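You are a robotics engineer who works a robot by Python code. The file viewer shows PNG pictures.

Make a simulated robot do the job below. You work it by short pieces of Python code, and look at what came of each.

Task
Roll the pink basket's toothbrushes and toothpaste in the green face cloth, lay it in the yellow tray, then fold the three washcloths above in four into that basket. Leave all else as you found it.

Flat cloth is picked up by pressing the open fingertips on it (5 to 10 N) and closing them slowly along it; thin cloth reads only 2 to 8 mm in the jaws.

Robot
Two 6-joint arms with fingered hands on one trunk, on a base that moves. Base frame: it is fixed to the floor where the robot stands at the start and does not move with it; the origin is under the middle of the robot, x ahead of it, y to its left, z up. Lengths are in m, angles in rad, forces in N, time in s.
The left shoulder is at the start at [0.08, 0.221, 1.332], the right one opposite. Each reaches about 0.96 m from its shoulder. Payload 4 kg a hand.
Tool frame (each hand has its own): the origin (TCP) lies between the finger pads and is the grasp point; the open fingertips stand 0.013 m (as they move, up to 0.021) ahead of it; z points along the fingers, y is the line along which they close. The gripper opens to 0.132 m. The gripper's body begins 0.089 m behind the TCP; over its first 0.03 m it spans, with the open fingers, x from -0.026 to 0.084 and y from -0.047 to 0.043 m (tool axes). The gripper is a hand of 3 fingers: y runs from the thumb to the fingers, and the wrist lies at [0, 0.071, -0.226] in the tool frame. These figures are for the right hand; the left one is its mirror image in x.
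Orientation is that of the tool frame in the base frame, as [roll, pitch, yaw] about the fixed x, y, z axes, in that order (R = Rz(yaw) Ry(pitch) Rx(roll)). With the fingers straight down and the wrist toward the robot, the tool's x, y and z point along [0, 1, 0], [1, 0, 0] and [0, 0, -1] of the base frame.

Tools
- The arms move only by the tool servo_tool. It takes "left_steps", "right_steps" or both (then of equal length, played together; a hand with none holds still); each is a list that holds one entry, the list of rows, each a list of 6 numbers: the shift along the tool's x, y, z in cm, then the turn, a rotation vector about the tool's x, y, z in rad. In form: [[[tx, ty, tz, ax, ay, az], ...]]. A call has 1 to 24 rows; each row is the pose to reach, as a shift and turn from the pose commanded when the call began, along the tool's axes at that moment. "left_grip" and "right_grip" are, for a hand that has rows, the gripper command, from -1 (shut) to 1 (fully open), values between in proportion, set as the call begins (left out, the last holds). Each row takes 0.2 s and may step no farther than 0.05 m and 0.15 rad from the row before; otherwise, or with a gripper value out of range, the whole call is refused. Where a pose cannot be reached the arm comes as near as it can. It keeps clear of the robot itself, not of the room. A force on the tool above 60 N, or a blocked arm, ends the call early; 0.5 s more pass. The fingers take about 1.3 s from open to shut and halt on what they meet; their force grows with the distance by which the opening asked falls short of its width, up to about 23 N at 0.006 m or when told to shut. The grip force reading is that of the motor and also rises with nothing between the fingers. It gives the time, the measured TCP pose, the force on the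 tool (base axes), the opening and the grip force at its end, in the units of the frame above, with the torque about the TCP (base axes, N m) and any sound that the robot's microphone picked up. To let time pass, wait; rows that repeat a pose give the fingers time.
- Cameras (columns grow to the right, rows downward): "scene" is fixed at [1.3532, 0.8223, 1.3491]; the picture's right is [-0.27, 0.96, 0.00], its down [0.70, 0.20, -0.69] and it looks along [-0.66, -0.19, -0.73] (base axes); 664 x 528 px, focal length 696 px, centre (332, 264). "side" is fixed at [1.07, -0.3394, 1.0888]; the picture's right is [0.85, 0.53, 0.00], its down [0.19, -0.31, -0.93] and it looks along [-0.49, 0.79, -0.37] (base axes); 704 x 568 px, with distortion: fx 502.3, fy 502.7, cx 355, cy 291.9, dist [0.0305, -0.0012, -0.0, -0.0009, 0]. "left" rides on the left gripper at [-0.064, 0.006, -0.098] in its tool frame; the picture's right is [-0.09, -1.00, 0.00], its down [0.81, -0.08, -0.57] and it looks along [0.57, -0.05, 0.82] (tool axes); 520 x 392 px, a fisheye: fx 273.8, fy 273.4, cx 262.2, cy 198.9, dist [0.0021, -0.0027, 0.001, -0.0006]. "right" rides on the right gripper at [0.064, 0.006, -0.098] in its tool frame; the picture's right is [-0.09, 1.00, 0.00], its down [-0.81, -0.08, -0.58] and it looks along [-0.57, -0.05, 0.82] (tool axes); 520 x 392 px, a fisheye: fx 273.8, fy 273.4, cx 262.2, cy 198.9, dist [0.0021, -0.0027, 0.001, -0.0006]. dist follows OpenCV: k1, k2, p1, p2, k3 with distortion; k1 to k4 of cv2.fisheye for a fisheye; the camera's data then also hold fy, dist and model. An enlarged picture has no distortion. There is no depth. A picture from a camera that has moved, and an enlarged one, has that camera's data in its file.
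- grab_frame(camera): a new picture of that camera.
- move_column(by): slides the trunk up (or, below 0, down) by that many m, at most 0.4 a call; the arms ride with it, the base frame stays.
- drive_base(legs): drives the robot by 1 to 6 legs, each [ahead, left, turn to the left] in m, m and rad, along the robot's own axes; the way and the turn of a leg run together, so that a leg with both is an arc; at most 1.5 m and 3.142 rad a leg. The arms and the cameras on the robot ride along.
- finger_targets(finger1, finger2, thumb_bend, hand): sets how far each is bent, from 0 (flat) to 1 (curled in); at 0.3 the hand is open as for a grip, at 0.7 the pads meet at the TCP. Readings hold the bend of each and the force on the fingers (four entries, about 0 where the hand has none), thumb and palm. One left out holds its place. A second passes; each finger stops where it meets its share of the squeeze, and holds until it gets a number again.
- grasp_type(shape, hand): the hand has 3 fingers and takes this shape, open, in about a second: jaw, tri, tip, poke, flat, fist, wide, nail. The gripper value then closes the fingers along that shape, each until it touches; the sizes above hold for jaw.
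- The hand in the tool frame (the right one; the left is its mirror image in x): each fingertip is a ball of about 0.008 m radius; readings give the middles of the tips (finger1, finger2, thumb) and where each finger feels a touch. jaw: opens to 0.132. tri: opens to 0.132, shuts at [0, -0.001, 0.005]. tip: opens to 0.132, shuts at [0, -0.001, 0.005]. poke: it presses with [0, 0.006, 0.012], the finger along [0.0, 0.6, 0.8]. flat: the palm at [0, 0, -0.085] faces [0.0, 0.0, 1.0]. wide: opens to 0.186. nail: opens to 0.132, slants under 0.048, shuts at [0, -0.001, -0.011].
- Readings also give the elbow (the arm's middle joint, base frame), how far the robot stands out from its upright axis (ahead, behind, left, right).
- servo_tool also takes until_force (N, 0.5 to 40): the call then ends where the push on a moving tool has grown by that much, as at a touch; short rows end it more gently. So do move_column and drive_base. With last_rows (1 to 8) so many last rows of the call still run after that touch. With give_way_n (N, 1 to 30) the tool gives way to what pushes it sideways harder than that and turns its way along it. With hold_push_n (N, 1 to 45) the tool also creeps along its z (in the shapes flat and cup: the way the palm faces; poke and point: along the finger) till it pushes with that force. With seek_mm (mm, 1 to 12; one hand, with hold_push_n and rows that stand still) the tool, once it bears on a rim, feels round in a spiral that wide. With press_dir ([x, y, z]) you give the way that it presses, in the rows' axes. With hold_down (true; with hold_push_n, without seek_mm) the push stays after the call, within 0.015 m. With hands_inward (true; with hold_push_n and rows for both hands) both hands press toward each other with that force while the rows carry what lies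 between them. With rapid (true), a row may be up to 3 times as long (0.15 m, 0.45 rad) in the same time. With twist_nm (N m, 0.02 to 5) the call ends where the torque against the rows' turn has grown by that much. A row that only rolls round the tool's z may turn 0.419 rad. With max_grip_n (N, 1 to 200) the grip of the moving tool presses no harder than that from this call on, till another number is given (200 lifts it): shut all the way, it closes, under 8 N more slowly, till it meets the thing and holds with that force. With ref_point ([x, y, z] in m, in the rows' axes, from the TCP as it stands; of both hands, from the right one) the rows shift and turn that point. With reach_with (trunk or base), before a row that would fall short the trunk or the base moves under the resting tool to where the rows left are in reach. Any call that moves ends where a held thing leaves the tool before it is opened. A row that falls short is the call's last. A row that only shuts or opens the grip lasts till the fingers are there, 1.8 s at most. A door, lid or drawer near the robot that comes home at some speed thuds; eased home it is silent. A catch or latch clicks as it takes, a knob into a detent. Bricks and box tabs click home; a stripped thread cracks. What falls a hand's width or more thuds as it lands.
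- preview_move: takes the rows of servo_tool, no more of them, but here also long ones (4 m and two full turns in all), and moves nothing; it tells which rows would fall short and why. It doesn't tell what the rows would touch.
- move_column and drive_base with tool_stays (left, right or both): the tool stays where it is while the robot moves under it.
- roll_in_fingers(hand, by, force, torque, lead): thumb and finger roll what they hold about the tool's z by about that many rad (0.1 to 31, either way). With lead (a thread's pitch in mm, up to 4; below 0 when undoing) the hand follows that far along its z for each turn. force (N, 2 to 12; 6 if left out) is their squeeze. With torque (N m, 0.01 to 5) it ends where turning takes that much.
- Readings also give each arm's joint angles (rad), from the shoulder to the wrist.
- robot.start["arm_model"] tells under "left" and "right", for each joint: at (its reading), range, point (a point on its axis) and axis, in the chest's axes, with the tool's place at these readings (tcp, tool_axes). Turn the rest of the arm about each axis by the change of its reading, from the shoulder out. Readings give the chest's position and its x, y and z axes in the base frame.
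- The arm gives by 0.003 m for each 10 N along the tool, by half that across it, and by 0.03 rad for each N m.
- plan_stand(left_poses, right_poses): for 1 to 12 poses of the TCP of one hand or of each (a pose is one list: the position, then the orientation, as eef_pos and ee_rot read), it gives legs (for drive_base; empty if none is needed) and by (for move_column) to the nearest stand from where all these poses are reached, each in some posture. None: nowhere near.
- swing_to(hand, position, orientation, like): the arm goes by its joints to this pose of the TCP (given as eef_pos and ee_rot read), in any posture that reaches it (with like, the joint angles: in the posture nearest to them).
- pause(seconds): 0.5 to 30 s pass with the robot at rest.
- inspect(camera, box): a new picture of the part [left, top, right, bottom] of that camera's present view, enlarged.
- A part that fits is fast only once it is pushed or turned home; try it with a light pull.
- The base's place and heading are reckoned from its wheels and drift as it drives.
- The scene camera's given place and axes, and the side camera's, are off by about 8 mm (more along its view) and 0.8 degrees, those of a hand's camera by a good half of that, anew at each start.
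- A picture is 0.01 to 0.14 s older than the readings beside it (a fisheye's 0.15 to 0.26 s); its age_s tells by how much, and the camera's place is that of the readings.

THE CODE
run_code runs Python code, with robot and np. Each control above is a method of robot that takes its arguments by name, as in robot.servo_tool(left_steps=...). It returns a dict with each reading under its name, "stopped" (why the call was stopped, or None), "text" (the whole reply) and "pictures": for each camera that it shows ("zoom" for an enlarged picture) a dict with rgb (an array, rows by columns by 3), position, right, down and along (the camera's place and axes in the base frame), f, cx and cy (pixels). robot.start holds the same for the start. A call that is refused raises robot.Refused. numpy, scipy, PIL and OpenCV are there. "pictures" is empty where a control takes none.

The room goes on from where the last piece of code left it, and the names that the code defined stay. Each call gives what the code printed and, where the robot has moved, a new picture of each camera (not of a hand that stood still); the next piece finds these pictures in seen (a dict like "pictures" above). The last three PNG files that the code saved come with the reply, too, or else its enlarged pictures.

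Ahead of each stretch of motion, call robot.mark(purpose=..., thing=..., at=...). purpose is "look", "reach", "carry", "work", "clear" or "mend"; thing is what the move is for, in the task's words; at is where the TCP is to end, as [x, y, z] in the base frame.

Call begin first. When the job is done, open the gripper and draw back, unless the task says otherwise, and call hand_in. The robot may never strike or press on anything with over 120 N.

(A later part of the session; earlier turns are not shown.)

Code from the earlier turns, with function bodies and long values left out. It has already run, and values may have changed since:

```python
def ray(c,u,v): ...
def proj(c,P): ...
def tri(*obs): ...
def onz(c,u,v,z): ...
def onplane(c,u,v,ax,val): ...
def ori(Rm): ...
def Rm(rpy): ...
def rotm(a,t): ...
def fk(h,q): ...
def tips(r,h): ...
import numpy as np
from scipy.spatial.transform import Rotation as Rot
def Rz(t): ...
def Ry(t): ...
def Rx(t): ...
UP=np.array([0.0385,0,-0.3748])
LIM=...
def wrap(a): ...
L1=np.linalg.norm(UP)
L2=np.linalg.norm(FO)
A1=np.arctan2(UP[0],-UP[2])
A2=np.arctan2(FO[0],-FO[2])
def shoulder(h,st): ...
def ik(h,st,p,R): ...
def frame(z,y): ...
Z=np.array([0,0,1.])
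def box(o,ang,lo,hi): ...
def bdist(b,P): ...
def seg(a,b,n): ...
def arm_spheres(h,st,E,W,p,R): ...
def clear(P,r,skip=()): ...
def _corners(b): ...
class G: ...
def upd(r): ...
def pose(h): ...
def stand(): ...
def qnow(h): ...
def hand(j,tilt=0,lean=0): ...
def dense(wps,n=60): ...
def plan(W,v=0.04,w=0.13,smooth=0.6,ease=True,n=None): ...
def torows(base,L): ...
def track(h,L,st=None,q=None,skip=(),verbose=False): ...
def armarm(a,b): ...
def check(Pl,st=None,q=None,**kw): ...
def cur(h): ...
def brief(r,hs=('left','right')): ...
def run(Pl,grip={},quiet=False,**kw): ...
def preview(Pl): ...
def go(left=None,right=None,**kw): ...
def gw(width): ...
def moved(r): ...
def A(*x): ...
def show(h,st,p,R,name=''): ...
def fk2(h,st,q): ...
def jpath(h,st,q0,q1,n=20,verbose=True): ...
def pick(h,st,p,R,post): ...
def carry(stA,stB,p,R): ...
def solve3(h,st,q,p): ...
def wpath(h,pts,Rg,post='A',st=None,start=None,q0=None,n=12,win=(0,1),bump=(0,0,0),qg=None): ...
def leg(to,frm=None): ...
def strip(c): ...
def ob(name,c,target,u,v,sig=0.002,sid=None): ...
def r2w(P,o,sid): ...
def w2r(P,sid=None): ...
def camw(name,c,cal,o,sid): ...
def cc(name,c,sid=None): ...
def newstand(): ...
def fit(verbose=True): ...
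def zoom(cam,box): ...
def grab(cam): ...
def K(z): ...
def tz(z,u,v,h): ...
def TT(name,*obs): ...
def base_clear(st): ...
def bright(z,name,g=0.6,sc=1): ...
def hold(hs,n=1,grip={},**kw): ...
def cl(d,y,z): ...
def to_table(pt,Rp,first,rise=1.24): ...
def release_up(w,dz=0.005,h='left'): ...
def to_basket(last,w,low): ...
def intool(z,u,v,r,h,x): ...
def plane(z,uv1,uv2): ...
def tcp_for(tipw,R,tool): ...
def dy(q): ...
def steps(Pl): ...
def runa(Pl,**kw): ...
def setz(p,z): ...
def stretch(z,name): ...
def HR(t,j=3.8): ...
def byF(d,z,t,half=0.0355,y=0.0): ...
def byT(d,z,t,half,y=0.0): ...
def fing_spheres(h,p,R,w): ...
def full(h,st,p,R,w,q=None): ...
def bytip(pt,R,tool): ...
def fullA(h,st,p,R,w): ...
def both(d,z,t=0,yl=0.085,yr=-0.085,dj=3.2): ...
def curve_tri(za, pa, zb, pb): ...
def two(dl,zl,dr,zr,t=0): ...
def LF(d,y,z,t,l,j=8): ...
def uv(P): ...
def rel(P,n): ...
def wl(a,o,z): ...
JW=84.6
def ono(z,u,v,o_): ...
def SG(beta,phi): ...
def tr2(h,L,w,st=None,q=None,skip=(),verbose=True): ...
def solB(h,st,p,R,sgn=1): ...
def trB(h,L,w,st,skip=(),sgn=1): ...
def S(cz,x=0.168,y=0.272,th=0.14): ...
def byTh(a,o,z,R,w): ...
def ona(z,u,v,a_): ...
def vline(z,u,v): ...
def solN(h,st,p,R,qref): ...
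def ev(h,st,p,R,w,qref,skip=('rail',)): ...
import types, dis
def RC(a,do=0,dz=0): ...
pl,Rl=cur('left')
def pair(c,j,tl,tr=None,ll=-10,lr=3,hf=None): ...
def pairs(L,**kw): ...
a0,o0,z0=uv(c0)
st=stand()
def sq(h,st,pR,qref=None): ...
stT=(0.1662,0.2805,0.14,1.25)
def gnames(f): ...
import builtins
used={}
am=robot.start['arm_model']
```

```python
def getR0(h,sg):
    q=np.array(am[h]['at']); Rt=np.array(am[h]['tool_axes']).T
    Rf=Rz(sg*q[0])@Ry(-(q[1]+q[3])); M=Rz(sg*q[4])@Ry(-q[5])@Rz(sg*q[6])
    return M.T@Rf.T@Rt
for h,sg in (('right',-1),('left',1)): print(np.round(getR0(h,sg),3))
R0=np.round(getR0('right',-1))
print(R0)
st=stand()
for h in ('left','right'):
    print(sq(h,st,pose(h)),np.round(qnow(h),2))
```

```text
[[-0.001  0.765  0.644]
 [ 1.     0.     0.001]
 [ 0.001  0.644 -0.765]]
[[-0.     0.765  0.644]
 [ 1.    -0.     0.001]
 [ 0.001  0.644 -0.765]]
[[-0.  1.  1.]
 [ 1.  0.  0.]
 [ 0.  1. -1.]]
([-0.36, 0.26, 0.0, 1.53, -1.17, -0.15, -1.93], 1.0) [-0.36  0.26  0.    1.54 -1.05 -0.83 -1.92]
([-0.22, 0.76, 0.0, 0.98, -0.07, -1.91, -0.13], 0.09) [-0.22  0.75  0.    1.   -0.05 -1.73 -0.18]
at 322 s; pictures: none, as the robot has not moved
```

```python
R0=Rot.from_matrix(getR0('right',-1)).as_matrix(); R0_keep=R0.copy()
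for h in ('left','right'):
    print(sq(h,st,pose(h)),np.round(qnow(h),2))
for (do,dz,t) in [(0.10,0.12,55),(0.12,0.11,55),(0.12,0.11,60),(0.15,0.10,60),(0.10,0.10,55)]:
    (a,b)=pair(wl(a0,o0+do,z0+dz),JW,t-8,t)
    print(do,dz,t, sq('left',st,a), sq('right',st,b))
stT=(0.1662,0.2805,0.14,1.25)
for x,z,t,j in [(0.78,0.70,30,20),(0.78,0.65,30,20),(0.70,0.58,35,20),(0.62,0.53,35,20),(0.58,0.525,35,20),(0.58,0.525,45,20),(0.78,0.65,30,30),(0.58,0.525,35,30),(0.78,0.65,30,10),(0.58,0.525,35,10)]:
    a,b=pair(A(x,0.32,z),j,t,t)
    print(x,z,t,j,sq('left',stT,a),sq('right',stT,b))
```

```text
([-0.36, 0.26, 0.0, 1.53, -1.06, -0.82, -1.91], 1.0) [-0.36  0.26  0.    1.54 -1.05 -0.83 -1.92]
([-0.22, 0.76, 0.0, 0.98, -0.05, -1.73, -0.18], 0.28) [-0.22  0.75  0.    1.   -0.05 -1.73 -0.18]
0.1 0.12 55 ([-0.57, 0.14, 0.0, 1.96, -1.18, -1.08, -2.04], 0.6) ([-0.16, 0.43, 0.0, 1.83, 0.01, -1.99, -0.23], 0.02)
0.12 0.11 55 ([-0.62, 0.1, 0.0, 1.98, -1.22, -1.1, -2.01], 0.59) ([-0.15, 0.37, 0.0, 1.89, 0.01, -1.99, -0.24], 0.02)
0.12 0.11 60 ([-0.64, 0.08, 0.0, 1.95, -1.35, -1.07, -1.9], 0.62) ([-0.14, 0.31, 0.0, 1.92, 0.04, -1.89, -0.24], 0.12)
0.15 0.1 60 ([-0.71, 0.03, 0.0, 1.97, -1.39, -1.13, -1.86], 0.59) ([-0.12, 0.23, 0.0, 2.01, 0.04, -1.89, -0.25], 0.11)
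0.1 0.1 55 ([-0.57, 0.12, 0.0, 1.93, -1.21, -1.06, -1.98], 0.64) ([-0.16, 0.4, 0.0, 1.8, 0.01, -1.94, -0.23], 0.07)
0.78 0.7 30 20 ([-0.51, 0.02, 0.0, 1.61, -0.99, -0.76, -1.87], 0.96) ([-0.18, 0.35, 0.0, 1.39, -0.06, -1.91, -0.04], 0.1)
0.78 0.65 30 20 ([-0.51, 0.03, 0.0, 1.44, -1.14, -0.69, -1.67], 1.0) ([-0.18, 0.35, 0.0, 1.24, -0.06, -1.77, -0.03], 0.24)
0.7 0.58 35 20 ([-0.64, -0.1, 0.0, 1.33, -1.55, -0.77, -1.16], 1.0) ([-0.23, 0.1, 0.0, 1.36, -0.05, -1.55, 0.03], 0.46)
0.62 0.53 35 20 ([-0.8, -0.2, 0.0, 1.25, -1.64, -0.92, -0.93], 0.95) ([-0.32, -0.06, 0.0, 1.39, -0.04, -1.42, 0.12], 0.58)
0.58 0.525 35 20 ([-0.91, -0.26, 0.0, 1.28, -1.6, -1.02, -0.9], 0.89) ([-0.38, -0.15, 0.0, 1.46, -0.04, -1.41, 0.18], 0.6)
0.58 0.525 45 20 ([-1.02, -0.2, 0.0, 1.1, -1.73, -1.24, -0.71], 0.77) ([-0.4, -0.23, 0.0, 1.48, -0.07, -1.18, 0.21], 0.83)
0.78 0.65 30 30 ([-0.6, 0.06, 0.0, 1.41, -1.21, -0.93, -1.53], 1.0) ([-0.16, 0.39, 0.0, 1.17, -0.09, -1.73, -0.22], 0.28)
0.58 0.525 35 30 ([-1.04, -0.2, 0.0, 1.23, -1.44, -1.28, -0.9], 0.73) ([-0.34, -0.12, 0.0, 1.43, -0.06, -1.4, -0.03], 0.61)
0.78 0.65 30 10 ([-0.42, 0.04, 0.0, 1.44, -0.95, -0.45, -1.92], 1.0) ([-0.2, 0.31, 0.0, 1.3, -0.02, -1.79, 0.16], 0.22)
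0.58 0.525 35 10 ([-0.74, -0.3, 0.0, 1.31, -1.83, -0.73, -0.83], 0.85) ([-0.43, -0.17, 0.0, 1.49, -0.01, -1.41, 0.4], 0.59)
at 322 s; pictures: none, as the robot has not moved
```

```python
W=pairs([(wl(a0,o0+0.025,z0+0.04),JW,42,47),(wl(a0,o0+0.07,z0+0.085),JW,48,55),(wl(a0,o0+0.125,z0+0.11),JW,52,60)])
PlA=go(left=W['left'],right=W['right'],v=0.02)
print(len(PlA['left'])); check(PlA,skip=('rail','bracket'))
stB=(0.1662,0.2805,0.14,1.25)
stA=stand()
eL=carry(stA,stB,*PlA['left'][-1]); eR=carry(stA,stB,*PlA['right'][-1])
print(eL[0],eR[0],(eL[0]+eR[0])/2)
def laypath(cf,j,t0=45,t1=42):
    d=A(np.cos(np.radians(j)),np.sin(np.radians(j)),0)
    P=lambda s,z: A(cf[0],cf[1],z)+d*s
    return [(P(0.175,0.69),j,t0-5,t0),(P(0.155,0.635),j,t1-4,t1),(P(0.095,0.578),j,t1,t1),(P(0.04,0.545),j,t1,t1),(P(0,0.535),j,t1,t1)]
W2=pairs(laypath((0.60,0.315),15))
PlB=plan({'left':[eL]+W2['left'],'right':[eR]+W2['right']},v=0.03)
print(len(PlB['left']))
for h in PlB:
    s=solN(h,stB,*PlB[h][0],qnow(h)[4:])
    tr2(h,PlB[h],0.0,st=stB,q=s[0])
```

```text
11
left 11 rows {'ok': np.True_, 'clear': (0.095, 'window', 0), 'margin': 0.609, 'jump': 0.05, 'q': array([-0.6488,  0.0713,  0.    ,  1.9569, -1.3533, -1.0838, -1.8986])}
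right 11 rows {'ok': np.True_, 'clear': (0.124, 'wall', 0), 'margin': 0.112, 'jump': 0.14, 'q': array([-0.1381,  0.3038,  0.    ,  1.9413,  0.0375, -1.895 , -0.2387])}
 arm-arm 0.053
[0.7521 0.4197 0.9142] [0.8413 0.2662 0.9142] [0.7967 0.343  0.9142]
18
0 [-0.022  0.595  0.9  ] [-0.64  0.05  0.    1.95 -1.34 -1.06 -1.88] jump 0.00 m 0.62 arm 0.038 desk fing 0.296 counter
1 [-0.023  0.592  0.872] [-0.61  0.02  0.    1.92 -1.32 -1.   -1.84] jump 0.06 m 0.65 arm 0.036 desk fing 0.293 counter
2 [-0.024  0.589  0.844] [-0.59 -0.01  0.    1.89 -1.3  -0.93 -1.8 ] jump 0.06 m 0.68 arm 0.035 desk fing 0.290 counter
3 [-0.026  0.586  0.816] [-0.56 -0.04  0.    1.85 -1.29 -0.86 -1.77] jump 0.07 m 0.72 arm 0.034 desk fing 0.290 counter
4 [-0.027  0.583  0.788] [-0.53 -0.06  0.    1.8  -1.28 -0.79 -1.73] jump 0.07 m 0.76 arm 0.034 desk fing 0.267 table
5 [-0.028  0.579  0.76 ] [-0.5  -0.07  0.    1.75 -1.28 -0.72 -1.69] jump 0.08 m 0.81 arm 0.033 desk fing 0.239 table
6 [-0.029  0.576  0.732] [-0.47 -0.08  0.    1.69 -1.29 -0.64 -1.65] jump 0.08 m 0.87 arm 0.033 desk fing 0.211 table
7 [-0.03   0.574  0.704] [-0.44 -0.08  0.    1.63 -1.31 -0.56 -1.6 ] jump 0.08 m 0.94 arm 0.033 desk fing 0.183 table
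8 [-0.036  0.574  0.677] [-0.42 -0.09  0.    1.56 -1.38 -0.52 -1.52] jump 0.08 m 1.00 arm 0.033 desk fing 0.156 table
9 [-0.045  0.577  0.65 ] [-0.43 -0.09  0.    1.5  -1.47 -0.51 -1.4 ] jump 0.12 m 1.00 arm 0.028 desk fing 0.129 table
10 [-0.059  0.582  0.627] [-0.46 -0.1   0.    1.44 -1.6  -0.54 -1.25] jump 0.15 m 1.00 arm 0.018 desk fing 0.106 table
11 [-0.078  0.589  0.606] [-0.5  -0.13  0.    1.38 -1.74 -0.59 -1.08] jump 0.17 m 1.00 arm 0.007 desk fing 0.085 table
12 [-0.097  0.596  0.587] [-0.55 -0.14  0.    1.32 -1.84 -0.67 -0.95] jump 0.14 m 1.00 arm -0.009 desk fing 0.066 table
13 [-0.119  0.604  0.57 ] [-0.61 -0.16  0.    1.27 -1.89 -0.74 -0.86] jump 0.08 m 0.98 arm -0.024 desk fing 0.049 table
14 [-0.142  0.613  0.555] [-0.67 -0.18  0.    1.24 -1.89 -0.82 -0.81] jump 0.07 m 0.97 arm -0.033 desk fing 0.034 table
15 [-0.166  0.622  0.544] [-0.75 -0.2   0.    1.22 -1.87 -0.9  -0.78] jump 0.08 m 0.95 arm -0.038 desk fing 0.023 table
16 [-0.185  0.629  0.538] [-0.83 -0.22  0.    1.21 -1.84 -0.96 -0.77] jump 0.07 m 0.93 arm -0.051 desk fing 0.017 table
17 [-0.194  0.632  0.535] [-0.86 -0.23  0.    1.21 -1.82 -0.99 -0.77] jump 0.04 m 0.92 arm -0.057 desk fing 0.014 table
0 [0.078 0.741 0.9  ] [-0.15  0.29  0.    1.93  0.03 -1.88 -0.22] jump 0.00 m 0.13 arm 0.273 counter fing 0.198 counter
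1 [0.072 0.741 0.872] [-0.17  0.26  0.    1.9   0.   -1.85 -0.17] jump 0.04 m 0.16 arm 0.268 counter fing 0.194 counter
2 [0.066 0.74  0.844] [-0.19  0.23  0.    1.86 -0.01 -1.82 -0.13] jump 0.05 m 0.19 arm 0.266 counter fing 0.194 counter
3 [0.06  0.74  0.816] [-0.21  0.21  0.    1.82 -0.03 -1.79 -0.08] jump 0.05 m 0.22 arm 0.265 counter fing 0.199 counter
4 [0.053 0.739 0.788] [-0.22  0.19  0.    1.77 -0.04 -1.76 -0.03] jump 0.05 m 0.25 arm 0.267 counter fing 0.205 counter
5 [0.047 0.739 0.76 ] [-0.24  0.18  0.    1.71 -0.05 -1.72  0.02] jump 0.06 m 0.28 arm 0.268 desk fing 0.212 counter
6 [0.041 0.738 0.732] [-0.26  0.17  0.    1.65 -0.06 -1.69  0.07] jump 0.06 m 0.32 arm 0.263 table fing 0.212 table
7 [0.034 0.738 0.704] [-0.27  0.17  0.    1.58 -0.06 -1.66  0.12] jump 0.07 m 0.35 arm 0.238 table fing 0.185 table
8 [0.027 0.74  0.677] [-0.28  0.17  0.    1.51 -0.06 -1.62  0.15] jump 0.06 m 0.39 arm 0.213 table fing 0.158 table
9 [0.017 0.743 0.65 ] [-0.29  0.16  0.    1.46 -0.06 -1.58  0.16] jump 0.06 m 0.43 arm 0.188 table fing 0.131 table
10 [0.003 0.748 0.627] [-0.29  0.13  0.    1.43 -0.06 -1.53  0.17] jump 0.04 m 0.48 arm 0.166 table fing 0.108 table
11 [-0.016  0.755  0.606] [-0.3   0.08  0.    1.43 -0.06 -1.49  0.18] jump 0.05 m 0.52 arm 0.146 table fing 0.087 table
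12 [-0.035  0.763  0.587] [-0.31  0.04  0.    1.42 -0.06 -1.44  0.19] jump 0.05 m 0.57 arm 0.126 table fing 0.068 table
13 [-0.057  0.771  0.57 ] [-0.32 -0.01  0.    1.43 -0.06 -1.39  0.21] jump 0.05 m 0.61 arm 0.109 table fing 0.051 table
14 [-0.08   0.779  0.555] [-0.34 -0.07  0.    1.44 -0.06 -1.35  0.23] jump 0.05 m 0.65 arm 0.095 table fing 0.036 table
15 [-0.104  0.788  0.544] [-0.35 -0.12  0.    1.46 -0.06 -1.32  0.25] jump 0.06 m 0.69 arm 0.083 table fing 0.025 table
16 [-0.123  0.795  0.538] [-0.37 -0.17  0.    1.49 -0.06 -1.3   0.26] jump 0.05 m 0.71 arm 0.077 table fing 0.018 table
17 [-0.132  0.799  0.535] [-0.38 -0.19  0.    1.5  -0.06 -1.29  0.27] jump 0.02 m 0.72 arm 0.074 table fing 0.016 table
at 322 s; pictures: none, as the robot has not moved
```

```python
print(ev('left',stB,*PlB['left'][-1],0.0,[-1.8,-1.0,-0.8]))
import itertools
res=[]
for th_,cz,cx,cy,j,tl,ll in itertools.product((0.14,0.05,0.0),(1.26,1.30,1.34),(0.60,0.63,0.66),(0.30,),(5,15),(25,35),(-10,0,10)):
    s_=(0.1662,0.2805,th_,cz)
    d=A(np.cos(np.radians(j)),np.sin(np.radians(j)),0)
    worst=9; mm=9; ok=True; dmax=0
    for s,z in ((0.155,0.635),(0.095,0.578),(0,0.535),(-0.04,0.58)):
        a,b=pair(A(cx,cy,z)+d*s,j,tl,42,ll,3)
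        for h,pR,qr in (('left',a,[-1.6,-0.8,-1.1]),('right',b,[0,-1.4,0.2])):
            r=solN(h,s_,pR[0],pR[1],qr)
            if r is None: ok=False;break
            q,m,E,Wr=r
            P_,r_=arm_spheres(h,s_,E,Wr,pR[0],pR[1])
            c_=clear(P_,r_,skip=('table',))[0]
            worst=min(worst,c_); mm=min(mm,m); dmax=max(dmax,np.linalg.norm(Wr-shoulder(h,s_)[0] if isinstance(shoulder(h,s_),tuple) else Wr-shoulder(h,s_)))
        if not ok: break
    if ok: res.append((round(worst,3),round(mm,2),round(dmax,3),th_,cz,cx,cy,j,tl,ll))
res.sort(reverse=True)
for th_ in (0.14,0.05,0.0):
    print(th_,base_clear((0.1662,0.2805,th_,1.3)))
    for r in [r for r in res if r[3]==th_ and r[2]<0.705][:14]: print([float(x) for x in r])
```

```text
{'q': array([-0.863 , -0.2294,  0.    ,  1.2058, -1.818 , -0.9932, -0.77  ]), 'm': np.float64(0.922528803885438), 'd': np.float64(0.633827862240947), 'c': (np.float64(-0.05687816399812751), 'desk'), 'S': (array([[0.2141, 0.5102, 1.25  ],
       [0.209 , 0.5147, 1.1966],
       [0.2039, 0.5193, 1.1432],
       [0.1988, 0.5238, 1.0898],
       [0.1937, 0.5283, 1.0364],
       [0.1885, 0.5328, 0.983 ],
       [0.1834, 0.5373, 0.9297],
       [0.1783, 0.5418, 0.8763],
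       [0.1783, 0.5418, 0.8763],
       [0.1783, 0.5418, 0.8763],
       [0.2002, 0.5225, 0.8515],
       [0.222 , 0.5033, 0.8268],
       [0.2439, 0.484 , 0.802 ],
       [0.2657, 0.4647, 0.7773],
       [0.2876, 0.4454, 0.7526],
       [0.3094, 0.4261, 0.7278],
       [0.3313, 0.4068, 0.7031],
       [0.3531, 0.3876, 0.6783],
       [0.375 , 0.3683, 0.6536],
       [0.375 , 0.3683, 0.6536],
       [0.4169, 0.3778, 0.6444],
       [0.4579, 0.3871, 0.6353],
       [0.4989, 0.3952, 0.6192],
       [0.4886, 0.455 , 0.5931],
       [0.4949, 0.3769, 0.5938],
       [0.5028, 0.376 , 0.5774],
       [0.5107, 0.3751, 0.561 ],
       [0.5186, 0.3742, 0.5445],
       [0.5186, 0.3742, 0.5445],
       [0.5295, 0.3764, 0.5402],
       [0.5404, 0.3785, 0.536 ],
       [0.5513, 0.3806, 0.5317],
       [0.5513, 0.3806, 0.5317],
       [0.5602, 0.3828, 0.5305],
       [0.5691, 0.385 , 0.5293],
       [0.578 , 0.3871, 0.5282],
       [0.4888, 0.3997, 0.5896],
       [0.4967, 0.3988, 0.5732],
       [0.5046, 0.3979, 0.5568],
       [0.5125, 0.397 , 0.5404],
       [0.5125, 0.397 , 0.5404],
       [0.5234, 0.3992, 0.5361],
       [0.5343, 0.4013, 0.5318],
       [0.5452, 0.4035, 0.5275],
       [0.5452, 0.4035, 0.5275],
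       [0.5541, 0.4056, 0.5263],
       [0.563 , 0.4078, 0.5252],
       [0.5719, 0.41  , 0.524 ],
       [0.5262, 0.4035, 0.6247],
       [0.5419, 0.4061, 0.6157],
       [0.5576, 0.4087, 0.6068],
       [0.5733, 0.4112, 0.5978],
       [0.5733, 0.4112, 0.5978],
       [0.5769, 0.4101, 0.5865],
       [0.5804, 0.409 , 0.5752],
       [0.584 , 0.4079, 0.5638],
       [0.584 , 0.4079, 0.5638],
       [0.5847, 0.4064, 0.5548],
       [0.5853, 0.4049, 0.5457],
       [0.5859, 0.4034, 0.5366]]), array([0.055, 0.055, 0.055, 0.055, 0.055, 0.055, 0.055, 0.055, 0.07 , 0.048, 0.048, 0.048, 0.048, 0.048, 0.048, 0.048, 0.048, 0.048, 0.048, 0.06 , 0.045,
       0.047, 0.045, 0.027, 0.012, 0.012, 0.012, 0.012, 0.011, 0.011, 0.011, 0.011, 0.009, 0.009, 0.009, 0.009, 0.012, 0.012, 0.012, 0.012, 0.011, 0.011,
       0.011, 0.011, 0.009, 0.009, 0.009, 0.009, 0.012, 0.012, 0.012, 0.012, 0.011, 0.011, 0.011, 0.011, 0.009, 0.009, 0.009, 0.009]))}
0.14 (0.013, 0.04)
[0.04, 0.57, 0.704, 0.14, 1.34, 0.66, 0.3, 5.0, 25.0, -10.0]
[0.037, 0.68, 0.698, 0.14, 1.34, 0.66, 0.3, 15.0, 25.0, -10.0]
[0.036, 0.68, 0.684, 0.14, 1.3, 0.66, 0.3, 15.0, 25.0, 10.0]
[0.036, 0.63, 0.702, 0.14, 1.34, 0.63, 0.3, 5.0, 25.0, 10.0]
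[0.032, 0.69, 0.697, 0.14, 1.34, 0.6, 0.3, 15.0, 25.0, 10.0]
[0.031, 0.72, 0.694, 0.14, 1.34, 0.63, 0.3, 15.0, 25.0, 0.0]
[0.031, 0.65, 0.685, 0.14, 1.3, 0.66, 0.3, 5.0, 25.0, 10.0]
[0.028, 0.74, 0.692, 0.14, 1.34, 0.63, 0.3, 5.0, 25.0, 0.0]
[0.027, 0.68, 0.67, 0.14, 1.3, 0.66, 0.3, 15.0, 25.0, 0.0]
[0.025, 0.65, 0.675, 0.14, 1.3, 0.66, 0.3, 5.0, 25.0, 0.0]
[0.022, 0.64, 0.671, 0.14, 1.3, 0.63, 0.3, 15.0, 25.0, 10.0]
[0.021, 0.68, 0.688, 0.14, 1.34, 0.63, 0.3, 5.0, 25.0, -10.0]
[0.02, 0.65, 0.671, 0.14, 1.3, 0.66, 0.3, 5.0, 25.0, -10.0]
[0.019, 0.78, 0.688, 0.14, 1.34, 0.63, 0.3, 15.0, 25.0, -10.0]
0.05 (0.013, 0.033)
[0.047, 0.66, 0.7, 0.05, 1.34, 0.66, 0.3, 5.0, 25.0, 0.0]
[0.044, 0.68, 0.698, 0.05, 1.34, 0.63, 0.3, 15.0, 25.0, 10.0]
[0.041, 0.62, 0.7, 0.05, 1.34, 0.66, 0.3, 5.0, 25.0, -10.0]
[0.037, 0.74, 0.693, 0.05, 1.34, 0.63, 0.3, 5.0, 25.0, 10.0]
[0.037, 0.72, 0.68, 0.05, 1.3, 0.66, 0.3, 15.0, 25.0, 10.0]
[0.033, 0.68, 0.673, 0.05, 1.3, 0.66, 0.3, 5.0, 25.0, 10.0]
[0.032, 0.77, 0.689, 0.05, 1.34, 0.6, 0.3, 15.0, 25.0, 10.0]
[0.032, 0.76, 0.691, 0.05, 1.34, 0.63, 0.3, 15.0, 25.0, 0.0]
[0.03, 0.79, 0.683, 0.05, 1.34, 0.63, 0.3, 5.0, 25.0, 0.0]
[0.028, 0.72, 0.68, 0.05, 1.3, 0.66, 0.3, 15.0, 25.0, 0.0]
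[0.027, 0.68, 0.669, 0.05, 1.3, 0.66, 0.3, 5.0, 25.0, 0.0]
[0.024, 0.67, 0.662, 0.05, 1.3, 0.63, 0.3, 15.0, 25.0, 10.0]
[0.023, 0.71, 0.683, 0.05, 1.34, 0.63, 0.3, 5.0, 25.0, -10.0]
[0.021, 0.68, 0.669, 0.05, 1.3, 0.66, 0.3, 5.0, 25.0, -10.0]
0.0 (0.013, 0.03)
[0.045, 0.68, 0.698, 0.0, 1.34, 0.63, 0.3, 15.0, 25.0, 10.0]
[0.038, 0.76, 0.69, 0.0, 1.34, 0.63, 0.3, 5.0, 25.0, 10.0]
[0.038, 0.74, 0.689, 0.0, 1.3, 0.66, 0.3, 15.0, 25.0, 10.0]
[0.034, 0.71, 0.677, 0.0, 1.3, 0.66, 0.3, 5.0, 25.0, 10.0]
[0.033, 0.68, 0.698, 0.0, 1.34, 0.63, 0.3, 15.0, 25.0, 0.0]
[0.032, 0.79, 0.685, 0.0, 1.34, 0.6, 0.3, 15.0, 25.0, 10.0]
[0.031, 0.76, 0.69, 0.0, 1.34, 0.63, 0.3, 5.0, 25.0, 0.0]
[0.03, 0.74, 0.689, 0.0, 1.3, 0.66, 0.3, 15.0, 25.0, 0.0]
[0.028, 0.71, 0.677, 0.0, 1.3, 0.66, 0.3, 5.0, 25.0, 0.0]
[0.025, 0.69, 0.668, 0.0, 1.3, 0.63, 0.3, 15.0, 25.0, 10.0]
[0.024, 0.72, 0.69, 0.0, 1.34, 0.63, 0.3, 5.0, 25.0, -10.0]
[0.022, 0.71, 0.677, 0.0, 1.3, 0.66, 0.3, 5.0, 25.0, -10.0]
[0.022, 0.68, 0.698, 0.0, 1.34, 0.63, 0.3, 15.0, 25.0, -10.0]
[0.021, 0.74, 0.689, 0.0, 1.3, 0.66, 0.3, 15.0, 25.0, -10.0]
at 322 s; pictures: none, as the robot has not moved
```

```python
stB=(0.1662,0.2805,0.10,1.31)
eL=carry(stA,stB,*PlA['left'][-1]); eR=carry(stA,stB,*PlA['right'][-1])
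def laypath(cf,j,tl=28,tr=42,ll=5,zf=0.533):
    d=A(np.cos(np.radians(j)),np.sin(np.radians(j)),0)
    P=lambda s,z: A(cf[0],cf[1],z)+d*s
    return [(P(0.17,0.70),j,tl+4,tr+3,ll),(P(0.152,0.636),j,tl,tr,ll),(P(0.095,0.578),j,tl,tr,ll),(P(0.04,0.545),j,tl,tr,ll),(P(0,zf),j,tl,tr,ll)]
W2=pairs(laypath((0.655,0.28),12))
PlB=plan({'left':[eL]+W2['left'],'right':[eR]+W2['right']},v=0.03)
print(len(PlB['left']))
def chk(Pl,st,w=0.0,qs={},skip=(),every=3):
    for h in Pl:
        qr=qs.get(h,qnow(h)[4:]); rows=[]
        for i,(p,R) in enumerate(Pl[h]):
            s=solN(h,st,p,R,qr)
            if s is None: rows.append((i,None)); continue
            q,m,E,Wr=s; jump=np.abs(q[4:]-np.array(qr)).max(); qr=q[4:]
            P_,r_=arm_spheres(h,st,E,Wr,p,R); c_=clear(P_,r_,skip=skip)
            Pf,rf=fing_spheres(h,p,R,w); cf_=clear(Pf,rf,skip=skip)
            sh_=shoulder(h,st); sh_=sh_[0] if isinstance(sh_,tuple) else sh_
            rows.append((i,q,m,jump,c_,cf_,np.linalg.norm(Wr-sh_)))
        bad=[r[0] for r in rows if r[1] is None]; g=[r for r in rows if r[1] is not None]
        if not g: print(h,'NONE'); continue
        ca=min(g,key=lambda r:r[4][0]); cf_=min(g,key=lambda r:r[5][0])
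        print(h,len(rows),'rows; unreachable',bad,'margin %.2f jump %.2f reach %.3f'%(min(r[2] for r in g),max(r[3] for r in g),max(r[6] for r in g)),'arm %.3f %s@%d'%(ca[4][0],ca[4][1],ca[0]),'fing %.3f %s@%d'%(cf_[5][0],cf_[5][1],cf_[0]),'q',np.round(g[-1][1],2).tolist())
chk(PlB,stB)
for t_ in np.linspace(1.09,0.1,8): print(round(t_,2),base_clear((0.1662,0.2805,t_,1.3)),end='; ')
print(leg((0.1662,0.2805,0.10)))
```

```text
20
left 20 rows; unreachable [] margin 0.63 jump 0.29 reach 0.689 arm 0.049 desk@19 fing 0.014 table@19 q [-0.75, 0.09, 0.0, 0.82, -1.67, -0.81, -1.1]
right 20 rows; unreachable [] margin 0.13 jump 0.14 reach 0.666 arm 0.072 table@19 fing 0.014 table@19 q [-0.26, 0.0, 0.0, 1.1, -0.06, -1.08, 0.18]
1.09 (0.013, 0.149); 0.95 (0.013, 0.13); 0.81 (0.013, 0.112); 0.67 (0.013, 0.094); 0.52 (0.013, 0.077); 0.38 (0.013, 0.062); 0.24 (0.013, 0.048); 0.1 (0.013, 0.037); [-5.840702040264546e-05, -8.6296040659348e-05, -0.9900000000000001]
at 322 s; pictures: none, as the robot has not moved
```

```python
robot.mark(purpose='carry',thing='red washcloth',at=[float(x) for x in PlB['left'][-1][0]])
run(PlA,max_grip_n=15)
zs=zoom('side',(340,30,540,190)); bright(zs,'b_side.png',0.7,1)
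bright(grab('left'),'b_left.png',0.7,1.5); bright(grab('right'),'b_right.png',0.7,1.5)
```

```text
left miss [-0.0014 -0.0002  0.    ] 0.007
  right miss [ 0.0001 -0.0007  0.001 ] 0.006
t 325.0 stopped: None chest [0.1651, 0.2811, 1.4968]
  left [0.3904, 0.8385, 1.1604] F [0.5, 0.0, 0.2] w 0.0085 g 14.5 q [-0.644, 0.068, 0.0, 1.965, -1.344, -1.082, -1.904]
  right [0.5686, 0.8213, 1.1614] F [-0.8, -0.2, -0.3] w 0.0068 g 14.8 q [-0.141, 0.309, 0.0, 1.946, 0.033, -1.904, -0.234]
  | left joints allow a turn about the tool's z of: [0.698, -1.396]
  | right joints allow a turn about the tool's z of: [3.142, -2.618]
  | stops so far: 1
at 326 s; pictures: scene, right, left, side, b_side.png, b_left.png, b_right.png
```

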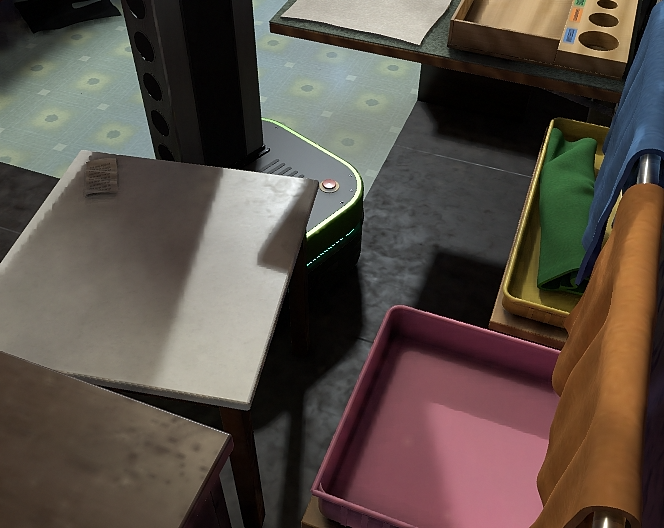

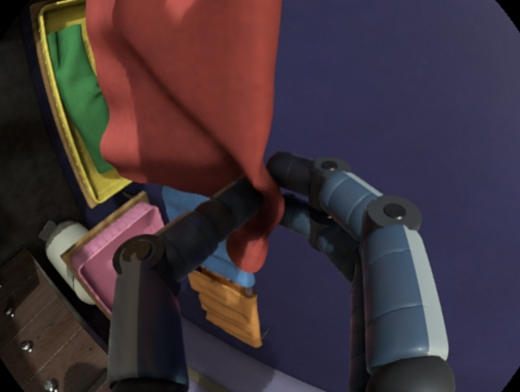

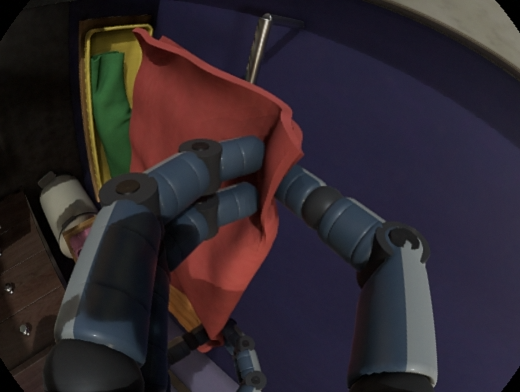

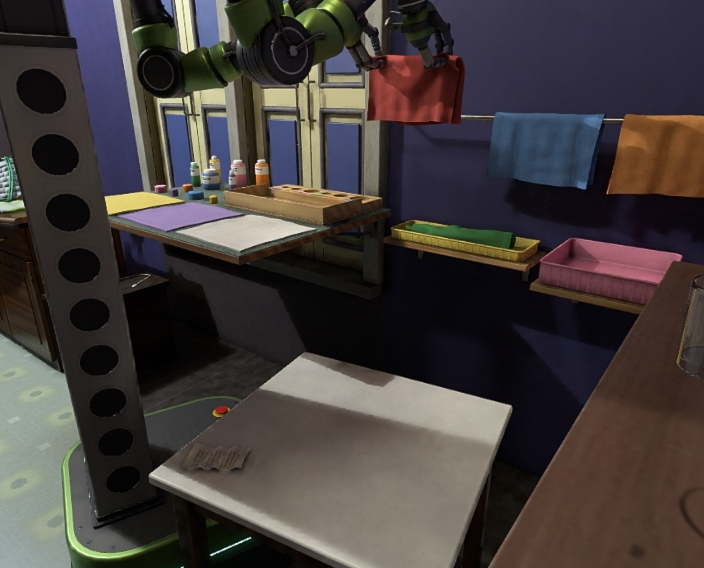

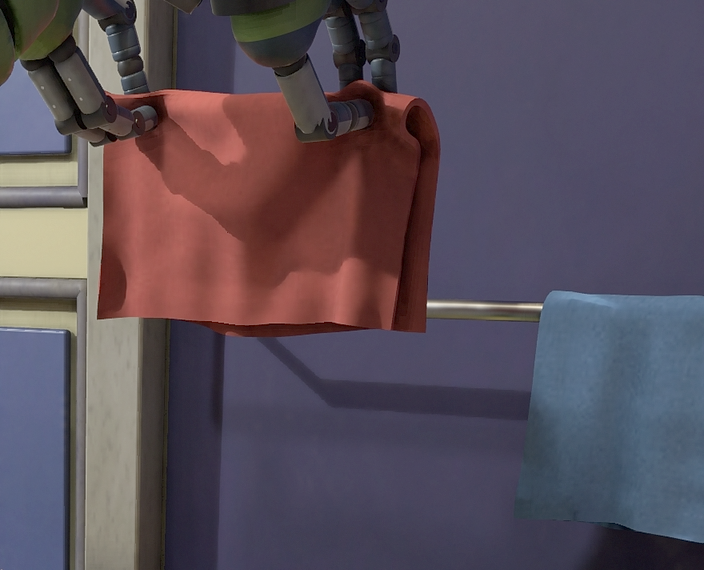

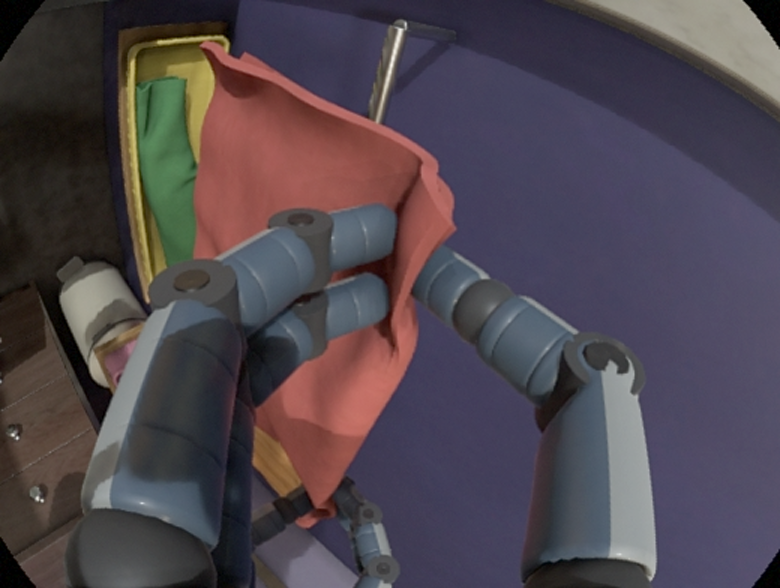

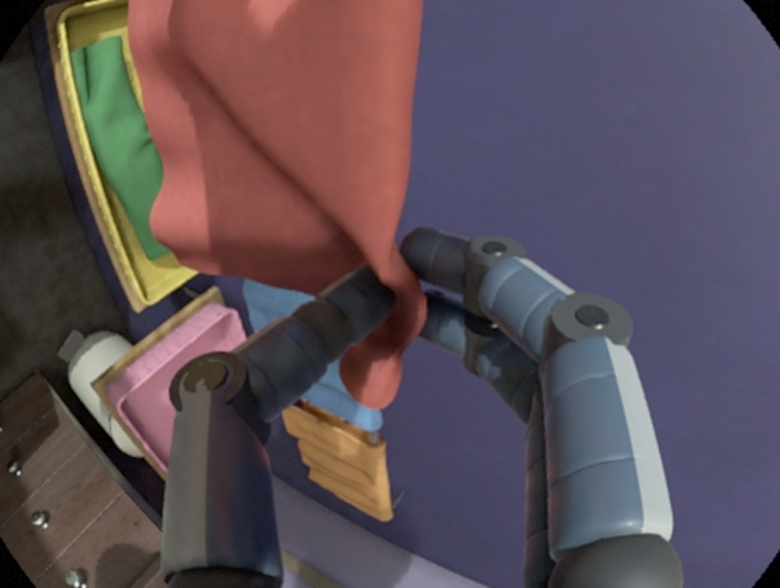

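```python
moved(robot.drive_base(legs=[[0,0,-0.99]]))
newstand()
if not G.r['stopped']:
    moved(robot.move_column(by=1.31-stand()[3]))
print(stand(), base_clear(stand()))
zs=grab('side'); zc=grab('scene')
```

```text
t 330.4 stopped: None chest [0.166, 0.2789, 1.4962]
  left [0.7548, 0.3975, 1.1598] F [-0.1, -0.3, -0.1] w 0.008 g 15.6 q [-0.644, 0.068, 0.0, 1.965, -1.344, -1.08, -1.902]
  right [0.8397, 0.2409, 1.1609] F [-1.1, 0.9, -0.6] w 0.0062 g 15.2 q [-0.141, 0.309, 0.0, 1.946, 0.033, -1.904, -0.234]
  | stops so far: 1
[0.1625, 0.2774, 0.099]
t 333.3 stopped: None chest [0.166, 0.2779, 1.3107]
  left [0.7561, 0.3973, 0.974] F [-0.2, 0.7, -0.5] w 0.008 g 14.7 q [-0.644, 0.07, 0.0, 1.963, -1.344, -1.08, -1.902]
  right [0.8387, 0.2415, 0.9754] F [-0.6, -0.2, 0.2] w 0.0062 g 14.5 q [-0.143, 0.309, 0.0, 1.944, 0.033, -1.902, -0.234]
  | stops so far: 1
[0.1625, 0.2774, 0.099]
(0.166, 0.2779, 0.099, 1.3107) (0.014, 0.039)
at 333 s; pictures: scene, right, left, side
```

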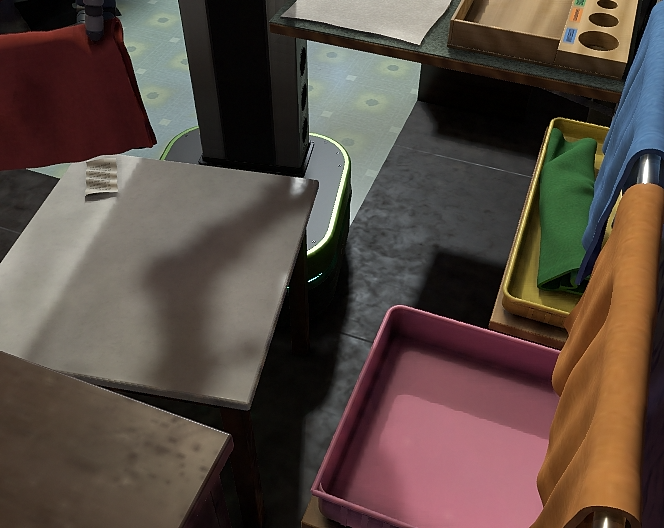

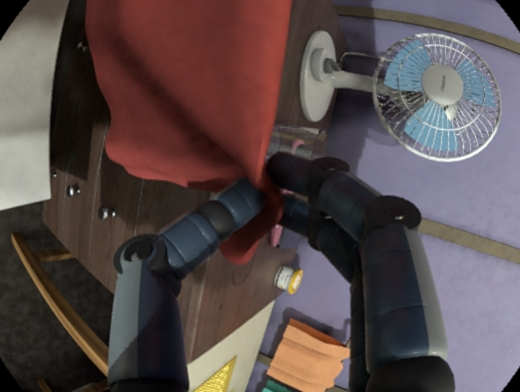

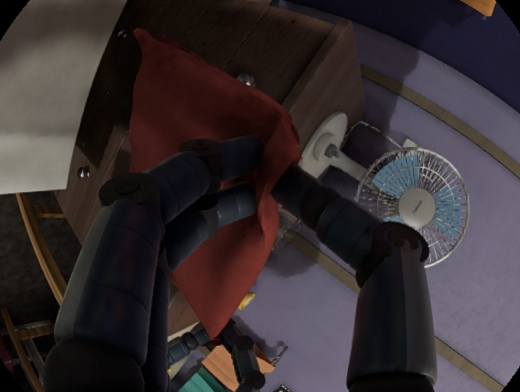

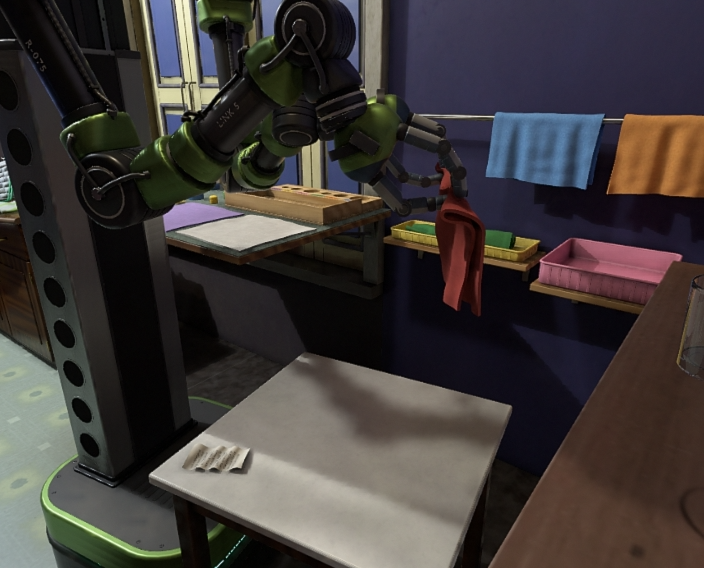

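```python
def laypath(cf,j,tl=28,tr=42,ll=5,zf=0.533):
    d=A(np.cos(np.radians(j)),np.sin(np.radians(j)),0)
    P=lambda s,z: A(cf[0],cf[1],z)+d*s
    return [(P(0.178,0.73),j,tl+4,tr+3,ll),(P(0.172,0.66),j,tl,tr,ll),(P(0.135,0.632),j,tl,tr,ll),(P(0.09,0.595),j,tl,tr,ll),(P(0.045,0.555),j,tl,tr,ll),(P(0,zf),j,tl,tr,ll)]
G.cmd={}
half=np.linalg.norm(pose('left')[0]-pose('right')[0])/2+0.0005; print(half)
W2=pairs(laypath((0.655,0.28),12))
Pl1=go(left=W2['left'][:2],right=W2['right'][:2],v=0.04)
Pl=go(left=W2['left'],right=W2['right'],v=0.028,smooth=0.4)
chk(Pl,stand()); check(Pl)
print([np.round((a[0]+b[0])/2,3).tolist() for a,b in zip(Pl['left'],Pl['right'])])
print([round(float(np.linalg.norm(a[0]-b[0])),4) for a,b in zip(Pl['left'],Pl['right'])])
```

```text
0.08867363551538521
left 21 rows; unreachable [] margin 0.62 jump 0.10 reach 0.688 arm 0.050 desk@20 fing 0.014 table@20 q [-0.74, 0.08, 0.0, 0.82, -1.67, -0.81, -1.09]
right 21 rows; unreachable [] margin 0.13 jump 0.06 reach 0.659 arm 0.072 table@20 fing 0.014 table@20 q [-0.27, 0.01, 0.0, 1.09, -0.07, -1.08, 0.19]
left 21 rows {'ok': np.True_, 'clear': (0.05, 'desk', 20), 'margin': 0.624, 'jump': 0.1, 'q': array([-0.7405,  0.0828,  0.    ,  0.8178, -1.6718, -0.8082, -1.0919])}
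right 21 rows {'ok': np.True_, 'clear': (0.072, 'table', 20), 'margin': 0.127, 'jump': 0.1, 'q': array([-0.2664,  0.0087,  0.    ,  1.0917, -0.0653, -1.0763,  0.1859])}
 arm-arm 0.032
[[0.799, 0.319, 0.961], [0.803, 0.319, 0.935], [0.806, 0.319, 0.908], [0.81, 0.318, 0.881], [0.813, 0.318, 0.854], [0.816, 0.318, 0.828], [0.82, 0.318, 0.801], [0.823, 0.317, 0.774], [0.827, 0.317, 0.748], [0.828, 0.317, 0.721], [0.826, 0.316, 0.693], [0.822, 0.316, 0.667], [0.807, 0.312, 0.647], [0.786, 0.308, 0.631], [0.765, 0.303, 0.613], [0.744, 0.299, 0.596], [0.724, 0.295, 0.578], [0.704, 0.29, 0.56], [0.681, 0.286, 0.546], [0.663, 0.282, 0.537], [0.655, 0.28, 0.533]]
[0.176, 0.1756, 0.1753, 0.1751, 0.1751, 0.1753, 0.1757, 0.1762, 0.1768, 0.1773, 0.1773, 0.1773, 0.1773, 0.1773, 0.1773, 0.1773, 0.1773, 0.1773, 0.1773, 0.1773, 0.1773]
at 333 s; pictures: none, as the robot has not moved
```

```python
robot.mark(purpose='carry',thing='red washcloth',at=[float(x) for x in Pl['left'][-1][0]])
run(Pl)
zs=zoom('side',(230,370,490,560)); bright(zs,'b_side.png',0.7,1)
zc=zoom('scene',(0,170,300,420)); bright(zc,'b_scene.png',0.7,1.3)
```

```text
left miss [-0.0002  0.0009  0.0004] 0.005
  right miss [ 0.0018 -0.0019 -0.0006] 0.007
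t 338.8 stopped: None chest [0.1661, 0.2766, 1.3113]
  left [0.6364, 0.3676, 0.5334] F [0.3, 0.5, 0.0] w 0.0079 g 14.9 q [-0.744, 0.089, 0.0, 0.815, -1.665, -0.806, -1.098]
  right [0.6752, 0.1914, 0.5324] F [0.1, -0.9, 0.6] w 0.0058 g 15.3 q [-0.251, 0.014, 0.0, 1.089, -0.061, -1.075, 0.176]
  | left joints allow a turn about the tool's z of: [0.873, -1.396]
  | right joints allow a turn about the tool's z of: [2.618, -3.142]
  | stops so far: 1
at 339 s; pictures: scene, right, left, side, b_side.png, b_scene.png
```

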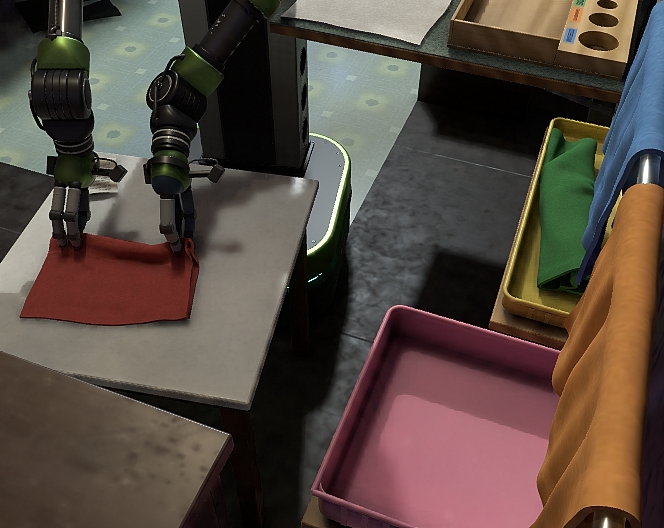

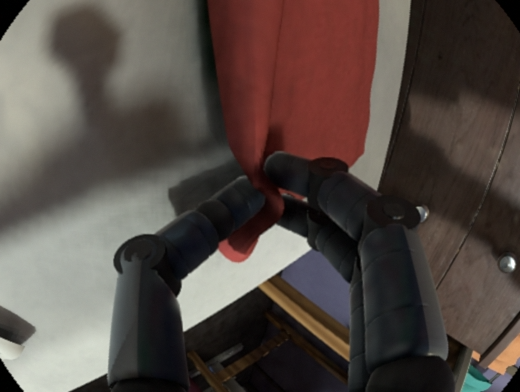

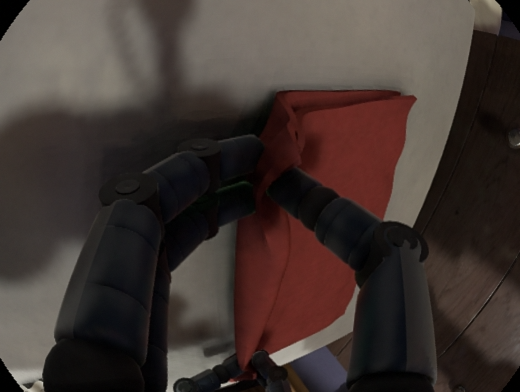

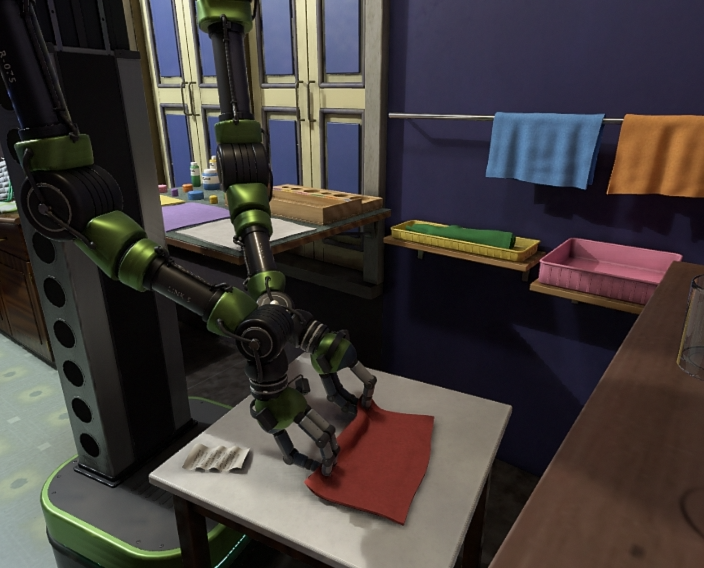

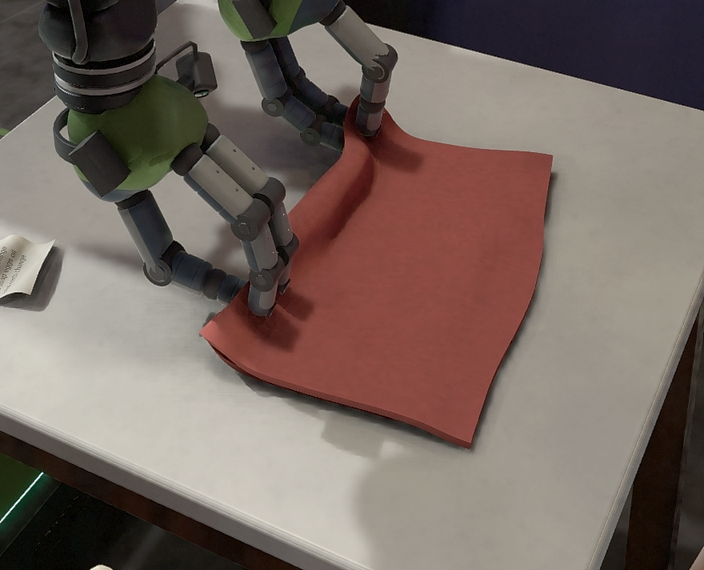

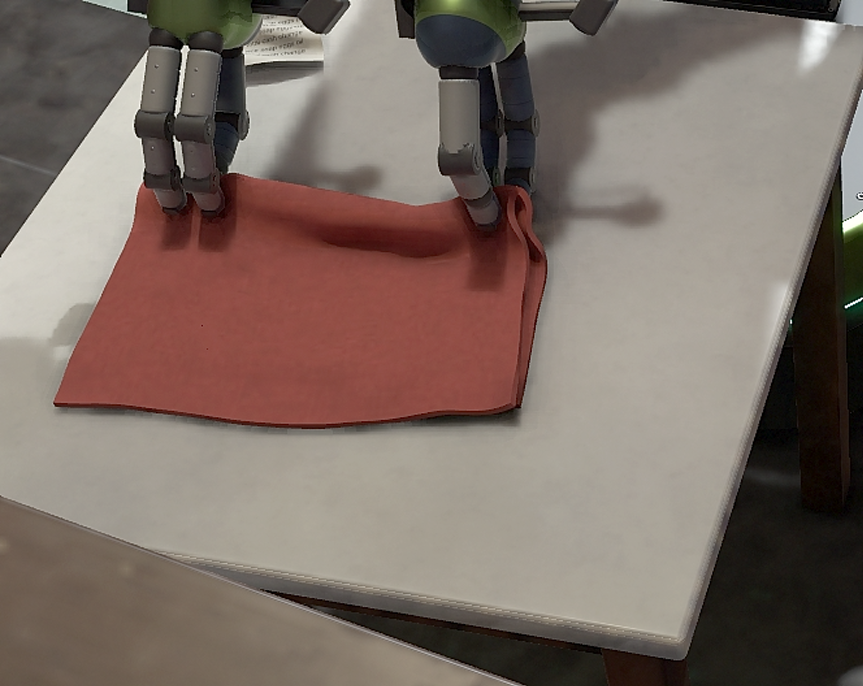

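```python
d12=A(np.cos(np.radians(12)),np.sin(np.radians(12)),0)
pl,Rl=cur('left'); pr,Rr=cur('right')
offs=[(0.005,0.002),(0.012,0.005),(0.021,0.010),(0.030,0.020),(0.036,0.036),(0.038,0.058),(0.036,0.085)]
Plr={'left':[(pl-d12*s+Z*z,Rl) for s,z in offs],'right':[(pr-d12*s+Z*z,Rr) for s,z in offs]}
chk(Plr,stand(),w=0.04)
st=stand()
for cz in (1.31,1.27,1.23,1.19):
  for ln in (-15,0,15):
    s_=st[:3]+(cz,)
    e=ev('left',s_,A(0.72,0.295,0.52),hand(102,0,ln),0.06,[-1.0,-0.8,-1.5])
    print(cz,ln,None if e is None else (np.round(e['q'],2).tolist(),round(float(e['m']),2),round(float(e['d']),3),e['c']))
```

```text
left 7 rows; unreachable [] margin 0.81 jump 0.11 reach 0.685 arm 0.032 desk@4 fing 0.006 table@0 q [-0.83, -0.15, 0.0, 1.38, -1.35, -0.91, -1.51]
right 7 rows; unreachable [] margin 0.66 jump 0.08 reach 0.649 arm 0.074 table@0 fing 0.003 table@0 q [-0.29, -0.19, 0.0, 1.57, -0.06, -1.35, 0.19]
1.31 -15 None
1.31 0 None
1.31 15 None
1.27 -15 None
1.27 0 None
1.27 15 None
1.23 -15 None
1.23 0 None
1.23 15 None
1.19 -15 ([-0.67, 0.56, 0.0, 0.65, -0.64, -1.6, -0.59], 0.4, 0.704, (np.float64(0.0020645423273244565), 'table'))
1.19 0 None
1.19 15 None
at 339 s; pictures: none, as the robot has not moved
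```

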